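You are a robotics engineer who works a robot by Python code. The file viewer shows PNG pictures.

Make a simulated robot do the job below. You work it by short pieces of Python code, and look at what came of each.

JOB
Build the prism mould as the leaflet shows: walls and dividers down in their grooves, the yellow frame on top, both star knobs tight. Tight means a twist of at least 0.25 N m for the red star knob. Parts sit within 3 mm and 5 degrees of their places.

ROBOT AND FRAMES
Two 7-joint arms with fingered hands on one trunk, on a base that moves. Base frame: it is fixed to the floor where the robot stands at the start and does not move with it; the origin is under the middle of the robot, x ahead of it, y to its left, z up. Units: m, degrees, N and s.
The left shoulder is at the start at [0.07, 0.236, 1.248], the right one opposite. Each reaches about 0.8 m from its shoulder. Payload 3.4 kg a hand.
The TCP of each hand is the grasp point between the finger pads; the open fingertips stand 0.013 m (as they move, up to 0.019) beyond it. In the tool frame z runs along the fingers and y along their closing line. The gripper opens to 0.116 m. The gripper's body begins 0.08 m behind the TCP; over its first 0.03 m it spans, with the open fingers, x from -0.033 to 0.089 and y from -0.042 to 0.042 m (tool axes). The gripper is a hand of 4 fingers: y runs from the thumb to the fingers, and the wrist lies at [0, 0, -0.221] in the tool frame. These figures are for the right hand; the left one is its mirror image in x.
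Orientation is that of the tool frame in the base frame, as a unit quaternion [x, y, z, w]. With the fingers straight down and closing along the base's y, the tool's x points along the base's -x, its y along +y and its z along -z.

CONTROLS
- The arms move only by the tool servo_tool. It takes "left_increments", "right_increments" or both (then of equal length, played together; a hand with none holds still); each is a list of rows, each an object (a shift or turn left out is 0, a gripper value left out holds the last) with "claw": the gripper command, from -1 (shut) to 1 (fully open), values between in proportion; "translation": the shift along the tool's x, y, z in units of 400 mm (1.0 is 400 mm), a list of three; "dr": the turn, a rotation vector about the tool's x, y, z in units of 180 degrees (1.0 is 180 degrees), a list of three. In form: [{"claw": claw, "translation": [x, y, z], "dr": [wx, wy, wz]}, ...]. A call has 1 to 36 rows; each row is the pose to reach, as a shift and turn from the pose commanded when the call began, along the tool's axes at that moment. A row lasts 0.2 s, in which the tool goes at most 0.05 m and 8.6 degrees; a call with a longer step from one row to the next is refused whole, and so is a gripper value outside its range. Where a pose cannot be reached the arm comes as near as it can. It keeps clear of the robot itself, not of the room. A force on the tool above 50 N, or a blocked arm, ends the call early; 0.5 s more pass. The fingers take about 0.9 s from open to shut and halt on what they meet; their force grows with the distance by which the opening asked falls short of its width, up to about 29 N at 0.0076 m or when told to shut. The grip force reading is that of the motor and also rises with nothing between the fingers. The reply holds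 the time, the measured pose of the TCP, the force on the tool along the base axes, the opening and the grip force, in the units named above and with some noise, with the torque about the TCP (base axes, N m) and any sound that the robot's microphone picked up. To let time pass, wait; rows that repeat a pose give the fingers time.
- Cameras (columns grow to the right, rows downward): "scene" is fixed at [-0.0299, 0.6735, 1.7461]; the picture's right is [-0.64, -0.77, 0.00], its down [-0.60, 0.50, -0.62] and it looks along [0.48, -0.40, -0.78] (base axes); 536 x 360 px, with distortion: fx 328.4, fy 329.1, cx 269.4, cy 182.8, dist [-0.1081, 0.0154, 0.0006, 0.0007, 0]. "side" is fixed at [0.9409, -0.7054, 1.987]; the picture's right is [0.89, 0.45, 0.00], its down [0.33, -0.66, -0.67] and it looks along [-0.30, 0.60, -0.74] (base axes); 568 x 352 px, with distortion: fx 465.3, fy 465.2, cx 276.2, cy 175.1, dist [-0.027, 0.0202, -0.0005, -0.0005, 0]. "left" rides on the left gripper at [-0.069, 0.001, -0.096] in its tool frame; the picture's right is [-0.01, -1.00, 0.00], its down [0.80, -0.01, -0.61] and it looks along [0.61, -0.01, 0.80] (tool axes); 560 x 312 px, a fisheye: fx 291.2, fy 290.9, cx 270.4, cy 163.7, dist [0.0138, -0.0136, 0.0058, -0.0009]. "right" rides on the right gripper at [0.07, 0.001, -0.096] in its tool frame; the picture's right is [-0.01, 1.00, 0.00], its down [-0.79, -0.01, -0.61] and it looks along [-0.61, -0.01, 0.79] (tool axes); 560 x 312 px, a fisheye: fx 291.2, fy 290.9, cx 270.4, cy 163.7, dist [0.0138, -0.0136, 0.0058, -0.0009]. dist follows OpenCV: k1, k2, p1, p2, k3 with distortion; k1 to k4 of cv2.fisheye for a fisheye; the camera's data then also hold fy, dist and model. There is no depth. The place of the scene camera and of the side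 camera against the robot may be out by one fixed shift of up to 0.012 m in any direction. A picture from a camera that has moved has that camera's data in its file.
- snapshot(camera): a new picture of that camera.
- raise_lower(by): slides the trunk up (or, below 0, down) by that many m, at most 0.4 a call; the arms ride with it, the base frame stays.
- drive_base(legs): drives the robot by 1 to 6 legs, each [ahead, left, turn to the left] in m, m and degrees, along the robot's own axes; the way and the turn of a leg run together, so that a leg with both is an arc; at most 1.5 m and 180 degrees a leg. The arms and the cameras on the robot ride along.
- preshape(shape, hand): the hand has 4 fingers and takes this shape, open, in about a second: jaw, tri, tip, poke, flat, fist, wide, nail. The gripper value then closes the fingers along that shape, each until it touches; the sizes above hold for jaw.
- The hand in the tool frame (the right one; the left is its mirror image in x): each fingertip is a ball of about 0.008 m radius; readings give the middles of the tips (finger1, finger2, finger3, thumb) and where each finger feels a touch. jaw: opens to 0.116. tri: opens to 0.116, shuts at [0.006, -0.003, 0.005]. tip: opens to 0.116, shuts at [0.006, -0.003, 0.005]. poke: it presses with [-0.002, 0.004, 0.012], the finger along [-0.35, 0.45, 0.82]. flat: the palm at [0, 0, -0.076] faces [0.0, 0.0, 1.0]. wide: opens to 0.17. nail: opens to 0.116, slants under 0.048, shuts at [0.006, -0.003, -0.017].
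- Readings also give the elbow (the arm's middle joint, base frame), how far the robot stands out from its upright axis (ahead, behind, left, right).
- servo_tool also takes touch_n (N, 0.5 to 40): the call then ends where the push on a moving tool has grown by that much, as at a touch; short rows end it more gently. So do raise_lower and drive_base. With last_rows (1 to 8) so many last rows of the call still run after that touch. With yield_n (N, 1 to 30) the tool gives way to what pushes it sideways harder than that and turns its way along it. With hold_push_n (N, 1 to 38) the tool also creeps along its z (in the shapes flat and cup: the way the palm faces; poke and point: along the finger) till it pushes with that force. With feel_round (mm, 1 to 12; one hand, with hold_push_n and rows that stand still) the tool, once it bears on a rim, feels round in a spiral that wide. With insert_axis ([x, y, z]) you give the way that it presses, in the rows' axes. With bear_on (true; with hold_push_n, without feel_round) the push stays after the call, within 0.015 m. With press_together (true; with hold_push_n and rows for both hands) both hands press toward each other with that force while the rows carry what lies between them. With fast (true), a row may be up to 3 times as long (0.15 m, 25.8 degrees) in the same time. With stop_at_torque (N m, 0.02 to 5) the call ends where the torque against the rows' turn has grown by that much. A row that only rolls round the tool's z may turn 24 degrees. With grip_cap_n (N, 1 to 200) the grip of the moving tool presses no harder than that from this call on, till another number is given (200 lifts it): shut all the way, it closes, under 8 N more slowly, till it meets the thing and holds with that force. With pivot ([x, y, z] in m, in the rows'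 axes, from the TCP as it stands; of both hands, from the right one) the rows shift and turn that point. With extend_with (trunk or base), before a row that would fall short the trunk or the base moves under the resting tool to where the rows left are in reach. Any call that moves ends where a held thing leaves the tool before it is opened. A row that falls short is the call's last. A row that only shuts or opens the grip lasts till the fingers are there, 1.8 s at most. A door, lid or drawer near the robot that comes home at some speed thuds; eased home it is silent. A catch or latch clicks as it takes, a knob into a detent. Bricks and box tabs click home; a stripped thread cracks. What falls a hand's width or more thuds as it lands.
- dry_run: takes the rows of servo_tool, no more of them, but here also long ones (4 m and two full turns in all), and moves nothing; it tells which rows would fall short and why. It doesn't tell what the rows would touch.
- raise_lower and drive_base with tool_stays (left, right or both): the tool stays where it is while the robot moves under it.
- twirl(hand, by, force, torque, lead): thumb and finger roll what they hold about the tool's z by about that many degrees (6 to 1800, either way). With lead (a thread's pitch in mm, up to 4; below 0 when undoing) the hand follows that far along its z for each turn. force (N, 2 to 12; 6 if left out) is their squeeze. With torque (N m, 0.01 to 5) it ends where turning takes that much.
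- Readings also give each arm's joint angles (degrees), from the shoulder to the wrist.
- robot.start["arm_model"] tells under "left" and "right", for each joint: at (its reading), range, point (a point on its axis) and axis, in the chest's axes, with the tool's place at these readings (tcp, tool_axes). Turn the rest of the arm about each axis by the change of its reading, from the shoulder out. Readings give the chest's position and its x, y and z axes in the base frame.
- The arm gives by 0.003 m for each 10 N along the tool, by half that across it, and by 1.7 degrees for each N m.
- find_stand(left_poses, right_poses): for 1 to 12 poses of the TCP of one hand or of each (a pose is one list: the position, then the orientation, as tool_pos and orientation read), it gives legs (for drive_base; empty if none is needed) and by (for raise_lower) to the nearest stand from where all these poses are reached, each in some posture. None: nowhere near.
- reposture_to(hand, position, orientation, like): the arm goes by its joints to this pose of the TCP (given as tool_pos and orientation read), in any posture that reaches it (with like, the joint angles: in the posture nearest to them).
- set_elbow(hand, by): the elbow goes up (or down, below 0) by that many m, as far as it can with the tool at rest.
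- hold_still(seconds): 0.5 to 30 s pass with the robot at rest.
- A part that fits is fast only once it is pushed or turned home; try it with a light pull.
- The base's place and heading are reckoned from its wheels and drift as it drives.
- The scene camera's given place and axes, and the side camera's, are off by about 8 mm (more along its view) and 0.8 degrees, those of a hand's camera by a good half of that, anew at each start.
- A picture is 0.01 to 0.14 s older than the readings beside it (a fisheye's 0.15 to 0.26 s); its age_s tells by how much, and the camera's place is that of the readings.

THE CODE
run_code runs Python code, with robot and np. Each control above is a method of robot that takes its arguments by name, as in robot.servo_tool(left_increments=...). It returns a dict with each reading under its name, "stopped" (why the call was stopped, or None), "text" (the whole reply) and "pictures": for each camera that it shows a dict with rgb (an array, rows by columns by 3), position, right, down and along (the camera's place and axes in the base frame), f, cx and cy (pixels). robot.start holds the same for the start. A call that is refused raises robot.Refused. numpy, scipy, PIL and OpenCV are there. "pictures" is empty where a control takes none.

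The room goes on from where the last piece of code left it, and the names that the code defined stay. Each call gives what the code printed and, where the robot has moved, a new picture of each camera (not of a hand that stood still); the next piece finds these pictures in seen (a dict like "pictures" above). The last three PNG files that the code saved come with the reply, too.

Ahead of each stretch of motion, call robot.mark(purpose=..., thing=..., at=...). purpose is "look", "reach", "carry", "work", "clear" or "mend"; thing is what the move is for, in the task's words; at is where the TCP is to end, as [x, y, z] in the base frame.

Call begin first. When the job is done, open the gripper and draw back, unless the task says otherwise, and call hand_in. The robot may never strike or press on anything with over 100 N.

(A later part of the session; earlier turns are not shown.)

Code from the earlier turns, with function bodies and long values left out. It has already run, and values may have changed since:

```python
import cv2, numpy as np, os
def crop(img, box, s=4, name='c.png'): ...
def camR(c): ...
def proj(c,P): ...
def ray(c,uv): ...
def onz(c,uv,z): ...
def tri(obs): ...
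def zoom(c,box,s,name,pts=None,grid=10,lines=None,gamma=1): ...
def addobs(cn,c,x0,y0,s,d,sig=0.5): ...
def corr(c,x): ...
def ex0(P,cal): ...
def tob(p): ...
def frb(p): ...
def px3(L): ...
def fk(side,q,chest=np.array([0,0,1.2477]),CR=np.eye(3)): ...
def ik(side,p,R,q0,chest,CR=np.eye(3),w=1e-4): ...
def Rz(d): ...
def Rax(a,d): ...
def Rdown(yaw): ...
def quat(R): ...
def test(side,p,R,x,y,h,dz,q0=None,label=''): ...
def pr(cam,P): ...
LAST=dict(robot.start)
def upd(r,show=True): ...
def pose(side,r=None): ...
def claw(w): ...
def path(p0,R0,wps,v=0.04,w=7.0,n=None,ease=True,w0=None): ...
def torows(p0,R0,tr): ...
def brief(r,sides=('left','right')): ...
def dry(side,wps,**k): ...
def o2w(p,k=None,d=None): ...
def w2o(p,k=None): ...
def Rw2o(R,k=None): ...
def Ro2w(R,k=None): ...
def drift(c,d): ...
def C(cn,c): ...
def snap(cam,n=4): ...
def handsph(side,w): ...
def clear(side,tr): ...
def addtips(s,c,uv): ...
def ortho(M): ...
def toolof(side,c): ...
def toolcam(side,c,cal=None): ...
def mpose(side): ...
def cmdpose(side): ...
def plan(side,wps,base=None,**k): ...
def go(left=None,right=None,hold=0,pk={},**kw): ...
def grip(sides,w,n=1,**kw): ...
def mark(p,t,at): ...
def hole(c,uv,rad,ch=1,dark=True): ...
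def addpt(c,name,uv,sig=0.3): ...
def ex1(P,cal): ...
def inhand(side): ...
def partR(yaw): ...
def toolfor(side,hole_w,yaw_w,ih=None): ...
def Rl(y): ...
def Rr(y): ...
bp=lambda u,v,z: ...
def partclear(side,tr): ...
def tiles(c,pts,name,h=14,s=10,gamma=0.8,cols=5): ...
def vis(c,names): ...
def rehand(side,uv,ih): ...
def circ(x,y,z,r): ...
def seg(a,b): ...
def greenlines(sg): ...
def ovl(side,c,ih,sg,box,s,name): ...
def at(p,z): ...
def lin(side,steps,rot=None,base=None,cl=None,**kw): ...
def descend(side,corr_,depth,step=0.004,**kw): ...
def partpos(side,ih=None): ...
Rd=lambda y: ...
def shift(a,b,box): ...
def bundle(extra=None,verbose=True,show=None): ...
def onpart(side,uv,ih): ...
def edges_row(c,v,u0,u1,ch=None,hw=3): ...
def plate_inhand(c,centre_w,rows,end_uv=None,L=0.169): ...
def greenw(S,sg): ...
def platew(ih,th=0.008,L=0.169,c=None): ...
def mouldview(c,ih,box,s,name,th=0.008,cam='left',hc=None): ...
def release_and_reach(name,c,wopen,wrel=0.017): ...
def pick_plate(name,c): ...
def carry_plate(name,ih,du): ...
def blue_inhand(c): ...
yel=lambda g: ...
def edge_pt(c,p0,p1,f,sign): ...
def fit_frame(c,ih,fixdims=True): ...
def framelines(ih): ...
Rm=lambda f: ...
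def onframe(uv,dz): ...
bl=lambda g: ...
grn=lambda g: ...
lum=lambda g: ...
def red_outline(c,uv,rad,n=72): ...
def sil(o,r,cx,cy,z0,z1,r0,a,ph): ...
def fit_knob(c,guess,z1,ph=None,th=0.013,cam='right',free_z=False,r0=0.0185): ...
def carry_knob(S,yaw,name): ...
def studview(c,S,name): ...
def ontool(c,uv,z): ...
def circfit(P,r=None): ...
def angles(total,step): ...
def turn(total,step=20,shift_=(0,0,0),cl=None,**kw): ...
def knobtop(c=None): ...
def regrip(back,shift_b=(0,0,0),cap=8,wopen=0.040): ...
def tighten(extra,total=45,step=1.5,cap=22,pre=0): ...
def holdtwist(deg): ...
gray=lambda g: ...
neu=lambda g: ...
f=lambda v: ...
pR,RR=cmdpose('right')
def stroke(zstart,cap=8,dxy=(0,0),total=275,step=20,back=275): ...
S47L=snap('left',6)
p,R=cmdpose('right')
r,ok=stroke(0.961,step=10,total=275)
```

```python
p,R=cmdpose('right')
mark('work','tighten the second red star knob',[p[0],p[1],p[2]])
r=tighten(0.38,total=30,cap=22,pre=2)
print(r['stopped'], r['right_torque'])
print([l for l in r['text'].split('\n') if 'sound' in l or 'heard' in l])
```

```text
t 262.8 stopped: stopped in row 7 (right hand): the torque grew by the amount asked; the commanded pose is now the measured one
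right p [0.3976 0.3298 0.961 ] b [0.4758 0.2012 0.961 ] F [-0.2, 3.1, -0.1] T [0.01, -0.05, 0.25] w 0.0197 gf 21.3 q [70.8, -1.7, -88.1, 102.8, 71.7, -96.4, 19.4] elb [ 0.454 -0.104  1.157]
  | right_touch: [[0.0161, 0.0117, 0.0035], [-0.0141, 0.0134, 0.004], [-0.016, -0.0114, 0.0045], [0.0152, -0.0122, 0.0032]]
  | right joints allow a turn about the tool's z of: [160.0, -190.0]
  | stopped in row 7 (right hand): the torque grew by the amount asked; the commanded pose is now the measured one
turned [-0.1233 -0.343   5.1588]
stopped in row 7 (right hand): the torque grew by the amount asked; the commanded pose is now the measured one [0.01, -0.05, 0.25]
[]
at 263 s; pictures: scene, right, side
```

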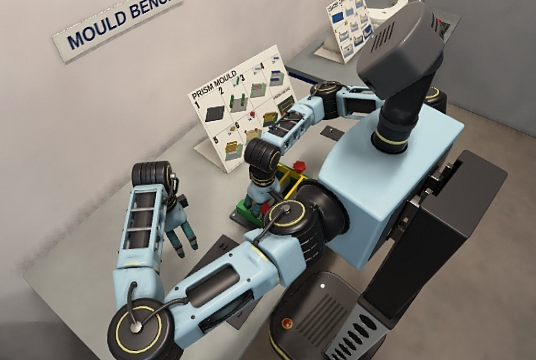

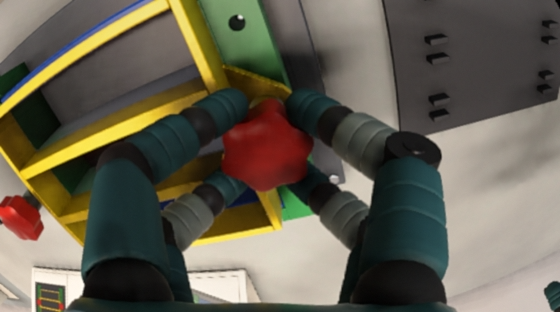

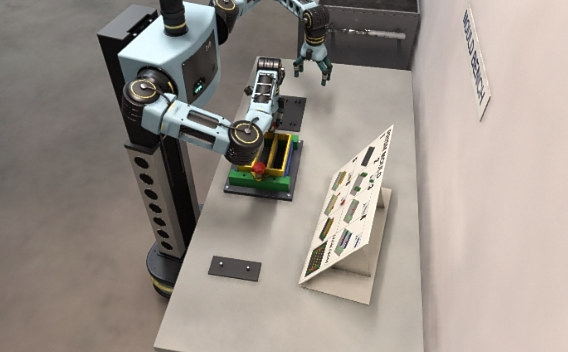

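```python
r=holdtwist(1.5)
print(r['stopped'], r['right_torque'])
print(r['text'][-1500:])
```

```text
t 264.3 stopped: None
right p [0.3975 0.3298 0.961 ] b [0.4757 0.2012 0.961 ] F [1.9, 1.3, 1.0] T [0.02, -0.04, 0.39] w 0.0197 gf 22.3 q [70.7, -1.8, -88.0, 102.8, 71.6, -96.6, 20.5] elb [ 0.456 -0.102  1.156]
  | right_touch: [[0.0164, 0.0115, 0.0025], [-0.0153, 0.0134, 0.004], [-0.016, -0.012, 0.0041], [0.0151, -0.0118, 0.0036]]
  | right joints allow a turn about the tool's z of: [160.0, -190.0]
None [0.02, -0.04, 0.39]
time_s: 264.3
left_tool_pos: [0.445, 0.57, 1.0183]
left_orientation: [-0.692, 0.722, -0.001, -0.003]
left_force: [-0.9, 0.6, 0.2]
left_mean force: [0.1, -0.11, 0.06]
left_torque: [0.02, 0.02, -0.04]
left_grip_width: 0.0892
left_gripper_force: 0.0
left_shape: jaw
left_fingertips: [[-0.0188, 0.0519, 0.0043], [0.0191, 0.0512, 0.0041], [0.0192, -0.0517, 0.0051], [-0.0185, -0.0515, 0.0051]]
left_joint angles: [68.1, 89.3, -68.6, 128.9, -90.4, 89.7, 31.8]
left_elbow: [0.1762, 0.7169, 1.2464]
right_tool_pos: [0.3975, 0.3298, 0.961]
right_orientation: [0.019, 1.0, -0.001, 0.0]
right_force: [1.9, 1.3, 1.0]
right_mean force: [1.05, 1.52, -0.25]
right_torque: [0.02, -0.04, 0.39]
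right_grip_width: 0.0197
right_gripper_force: 22.3
right_shape: jaw
right_fingertips: [[0.0188, 0.0153, 0.0032], [-0.0196, 0.0163, 0.0043], [-0.019, -0.016, 0.0045], [0.0193, -0.0145, 0.0031]]
right_touch: [[0.0164, 0.0115, 0.0025], [-0.0153, 0.0134, 0.004], [-0.016, -0.012, 0.0041], [0.0151, -0.0118, 0.0036]]
right_joint angles: [70.7, -1.8, -88.0, 102.8, 71.6, -96.6, 20.5]
right_elbow: [0.466, 0.0333, 1.1561]
right joints allow a turn about the tool's z of: [160.0, -190.0]
trunk travel left (down, up): [-0.752, 0.188]
robot x, y, heading: [0.1209, 0.2031, 5.3]
stands out: [0.429, 0.263, 0.577, 0.288]
chest position: [0.1232, 0.2015, 1.2451]
chest axes: [[0.9958, 0.0911, -0.0025], [-0.0911, 0.9958, -0.0021], [0.0023, 0.0023, 1.0]]
at 264 s; pictures: scene, side
```

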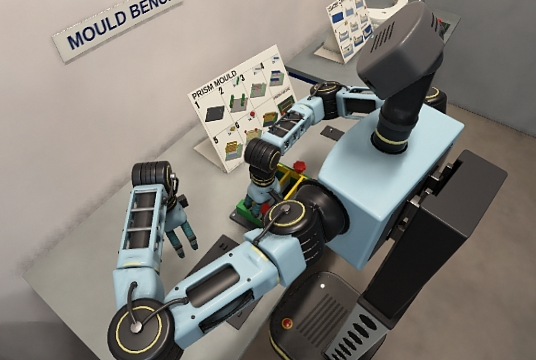

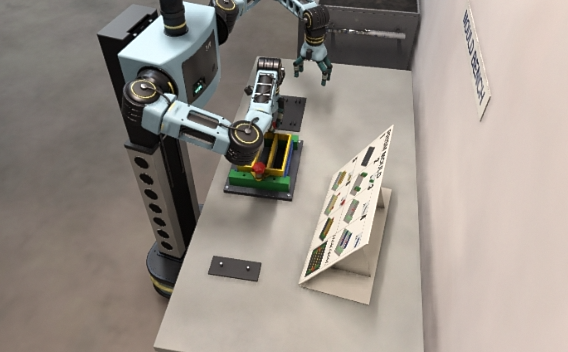

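```python
p,R=cmdpose('right')
tgt=bp(0.46,-0.16,1.05)
print(p,R,tgt)
wps=[(p+np.array([0,0,0.045]),R,0.046,0.12),(bp(0.47,0.14,1.045),R,0.07,0.2),(tgt,R,0.10,0.22)]
print(dry('right',wps))
```

```text
[0.3975 0.3288 0.9603] [[-0.9987  0.0508 -0.0005]
 [ 0.0508  0.9987 -0.0003]
 [ 0.0005 -0.0003 -1.    ]] [ 0.4844 -0.0245  1.05  ]
13 rows: every row is in reach
right fingertips at the last pose, as now bent (base frame): [[0.466, -0.008, 1.046], [0.504, -0.01, 1.045], [0.502, -0.042, 1.045], [0.464, -0.039, 1.046]]
{'stopped': None, 'text': 'every row is in reach\nright fingertips at the last pose, as now bent (base frame): [[0.466, -0.008, 1.046], [0.504, -0.01, 1.045], [0.502, -0.042, 1.045], [0.464, -0.039, 1.046]]', 'every row is in reach': '', 'right fingertips at the last pose, as now bent (base frame)': [[0.466, -0.008, 1.046], [0.504, -0.01, 1.045], [0.502, -0.042, 1.045], [0.464, -0.039, 1.046]], 'pictures': {}}
at 264 s; pictures: scene, side
```

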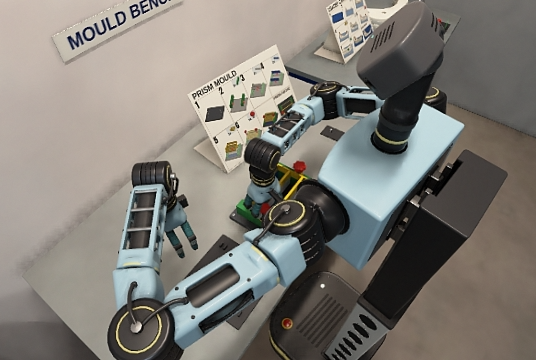

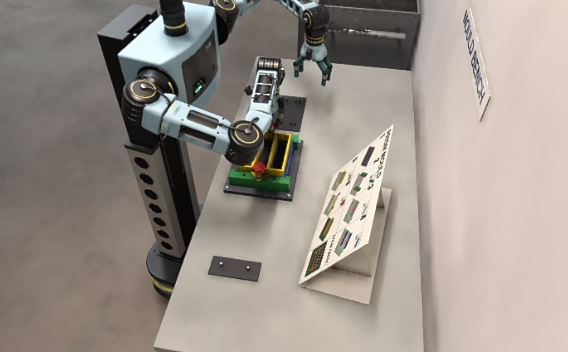

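```python
mark('clear','second red star knob',list(tgt))
r=grip(['right'],0.046)
print(r['right_grip_width'], r['right_torque'], r['right_force'])
if r['right_grip_width']>0.04:
    r=go(right=wps)
    print(r['stopped'])
```

```text
t 265.6 stopped: None
right p [0.3976 0.3298 0.961 ] b [0.4758 0.2012 0.961 ] F [0.6, 0.0, 0.3] T [0.01, 0.01, 0.01] w 0.0472 gf 0.1 q [70.7, -1.9, -87.9, 102.5, 71.7, -96.6, 21.0] elb [ 0.455 -0.102  1.157]
  | right joints allow a turn about the tool's z of: [160.0, -190.0]
right tips [[0.019, 0.0316, 0.0036], [-0.0188, 0.0321, 0.0052], [-0.0192, -0.0326, 0.0042], [0.018, -0.0313, 0.0036]]
0.0472 [0.01, 0.01, 0.01] [0.6, 0.0, 0.3]
t 269.4 stopped: None
right p [ 0.4847 -0.0243  1.0476] b [ 0.4571 -0.163   1.0476] F [-0.4, 0.5, -0.1] T [-0.01, -0.04, 0.0] w 0.1001 gf 0.0 q [76.9, 77.3, -71.4, 135.7, 92.2, -96.2, -23.9] elb [ 0.227 -0.36   1.239]
  | right joints allow a turn about the tool's z of: [190.0, -140.0]
None
at 269 s; pictures: scene, right, side
```

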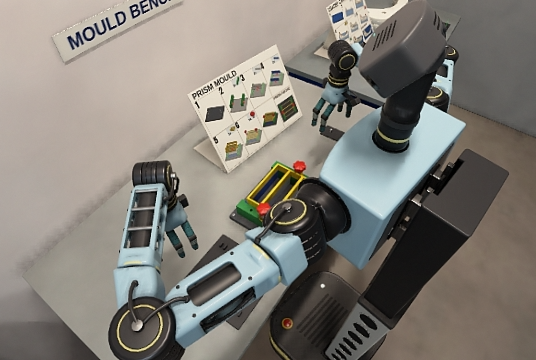

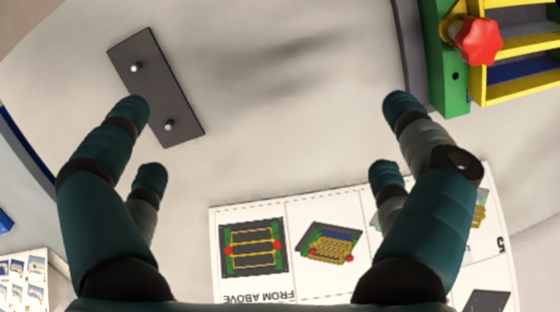

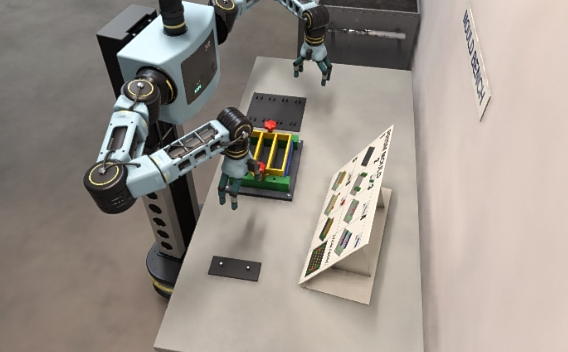

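```python
cs=snap('side',4); cl=snap('left',4); cr=snap('right',4); cc=snap('scene',4)
zoom(cs,(215,105,320,210),8,'f_side.png')
zoom(cl,(0,0,560,312),2,'f_left.png')
zoom(cc,(185,40,320,240),5,'f_scene.png')
```

```text
at 269 s; pictures: f_side.png, f_left.png, f_scene.png
```

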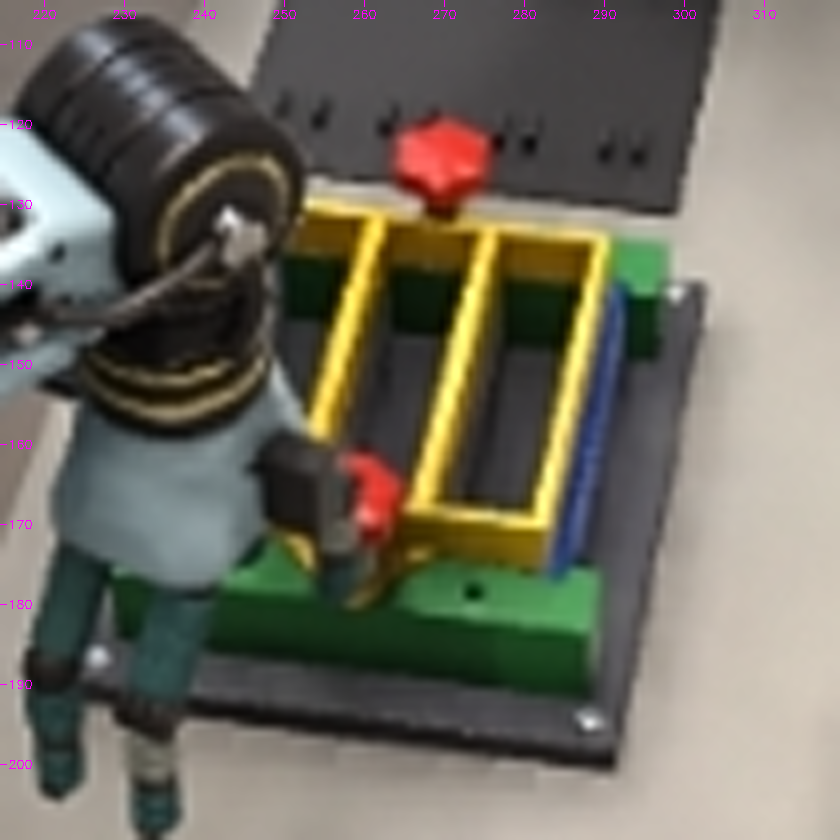

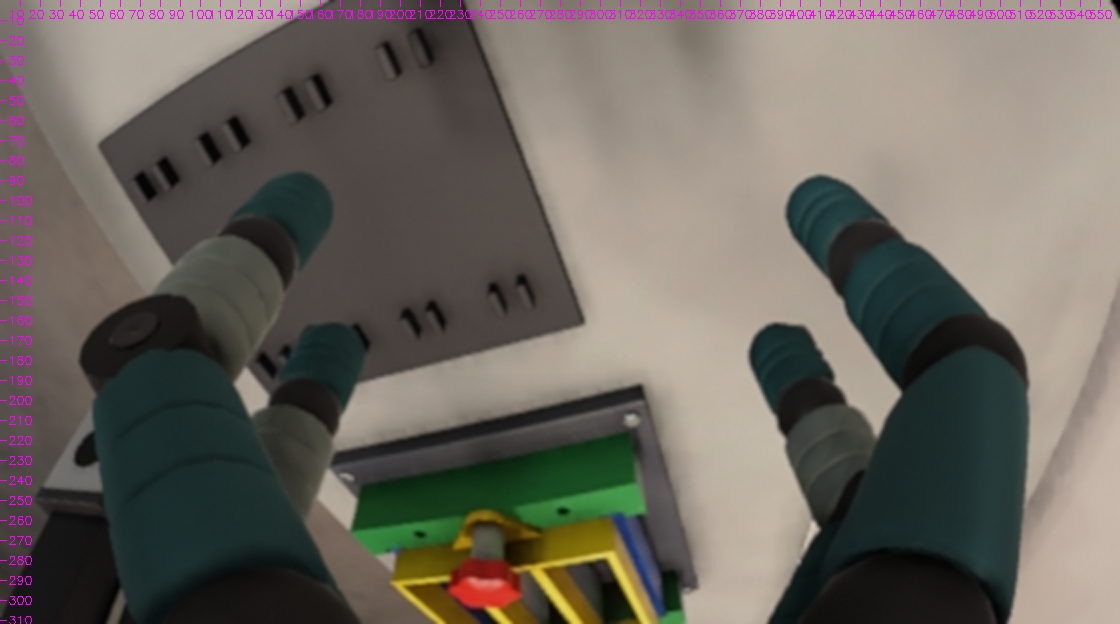

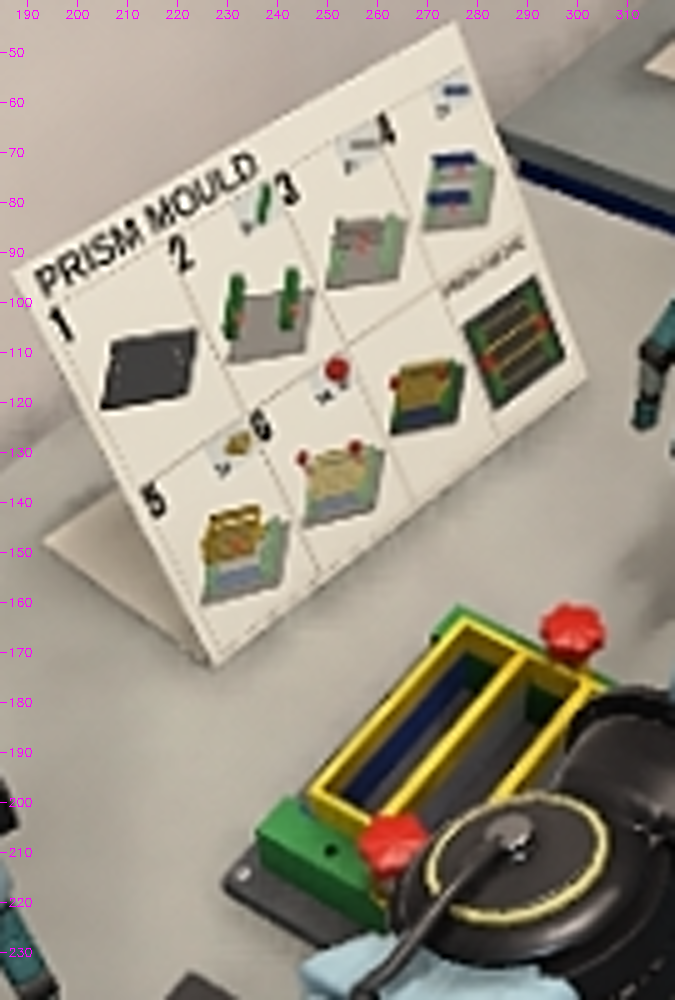

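```python
zoom(cl,(165,185,355,312),6,'f_left2.png',gamma=0.8)
zoom(cr,(385,0,560,130),6,'f_right2.png',gamma=0.8)
zoom(cr,(200,150,520,312),3,'f_leaf.png')
```

```text
at 269 s; pictures: f_left2.png, f_right2.png, f_leaf.png
```

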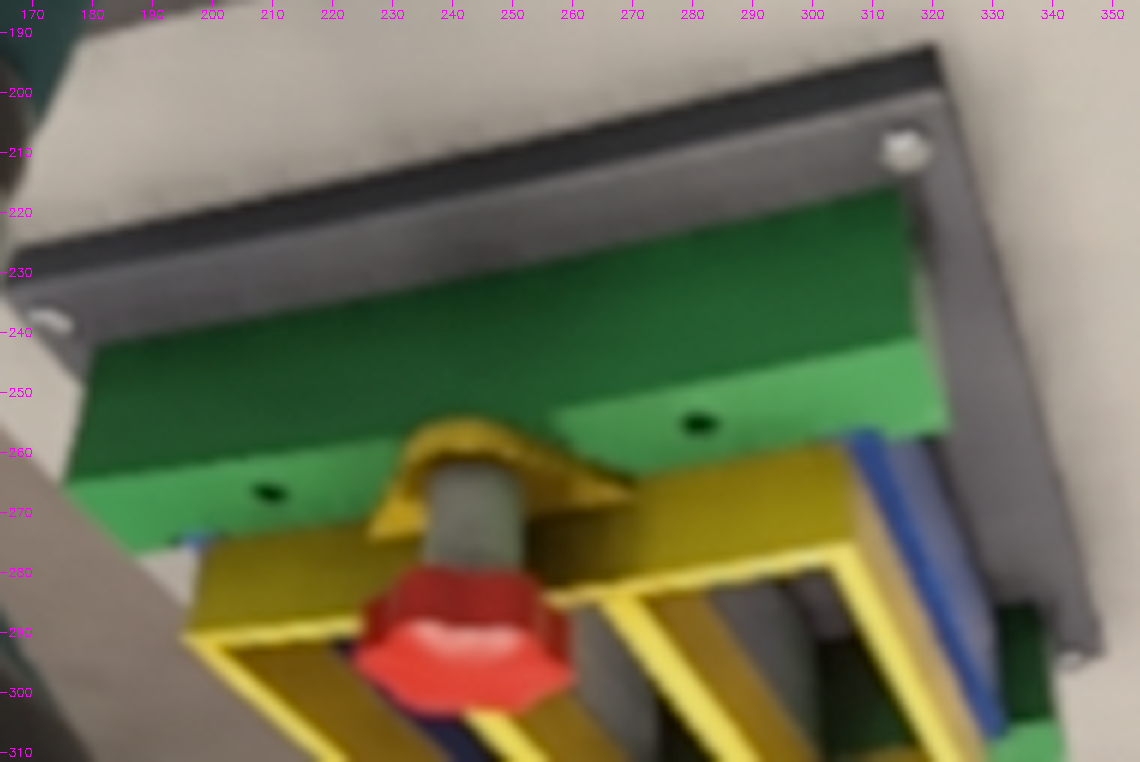

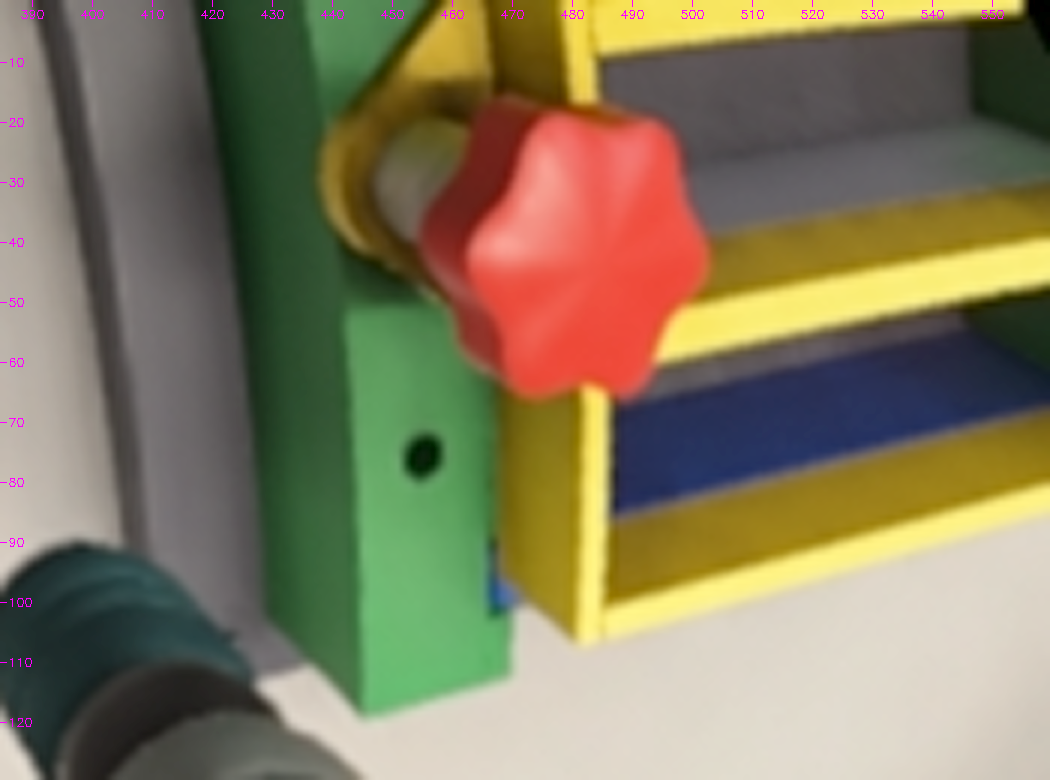

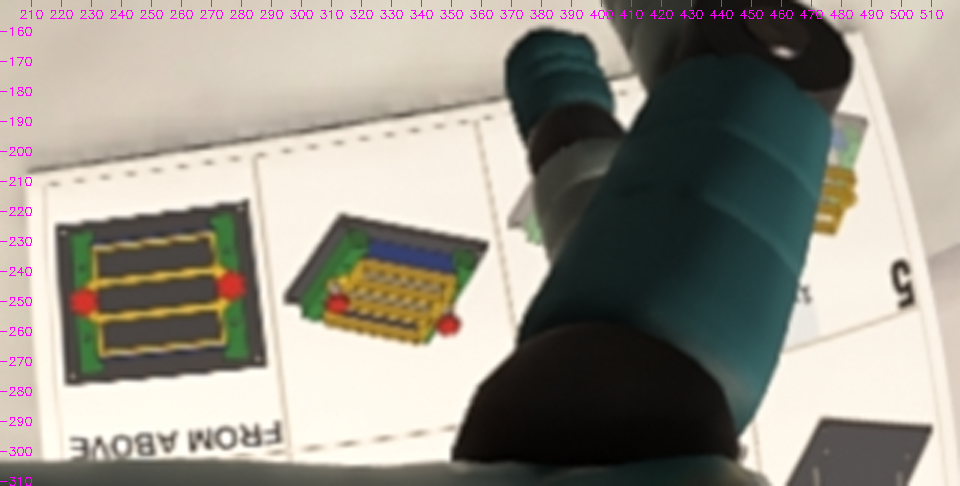

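Request:
hand_in()

```text
Handed in.
```

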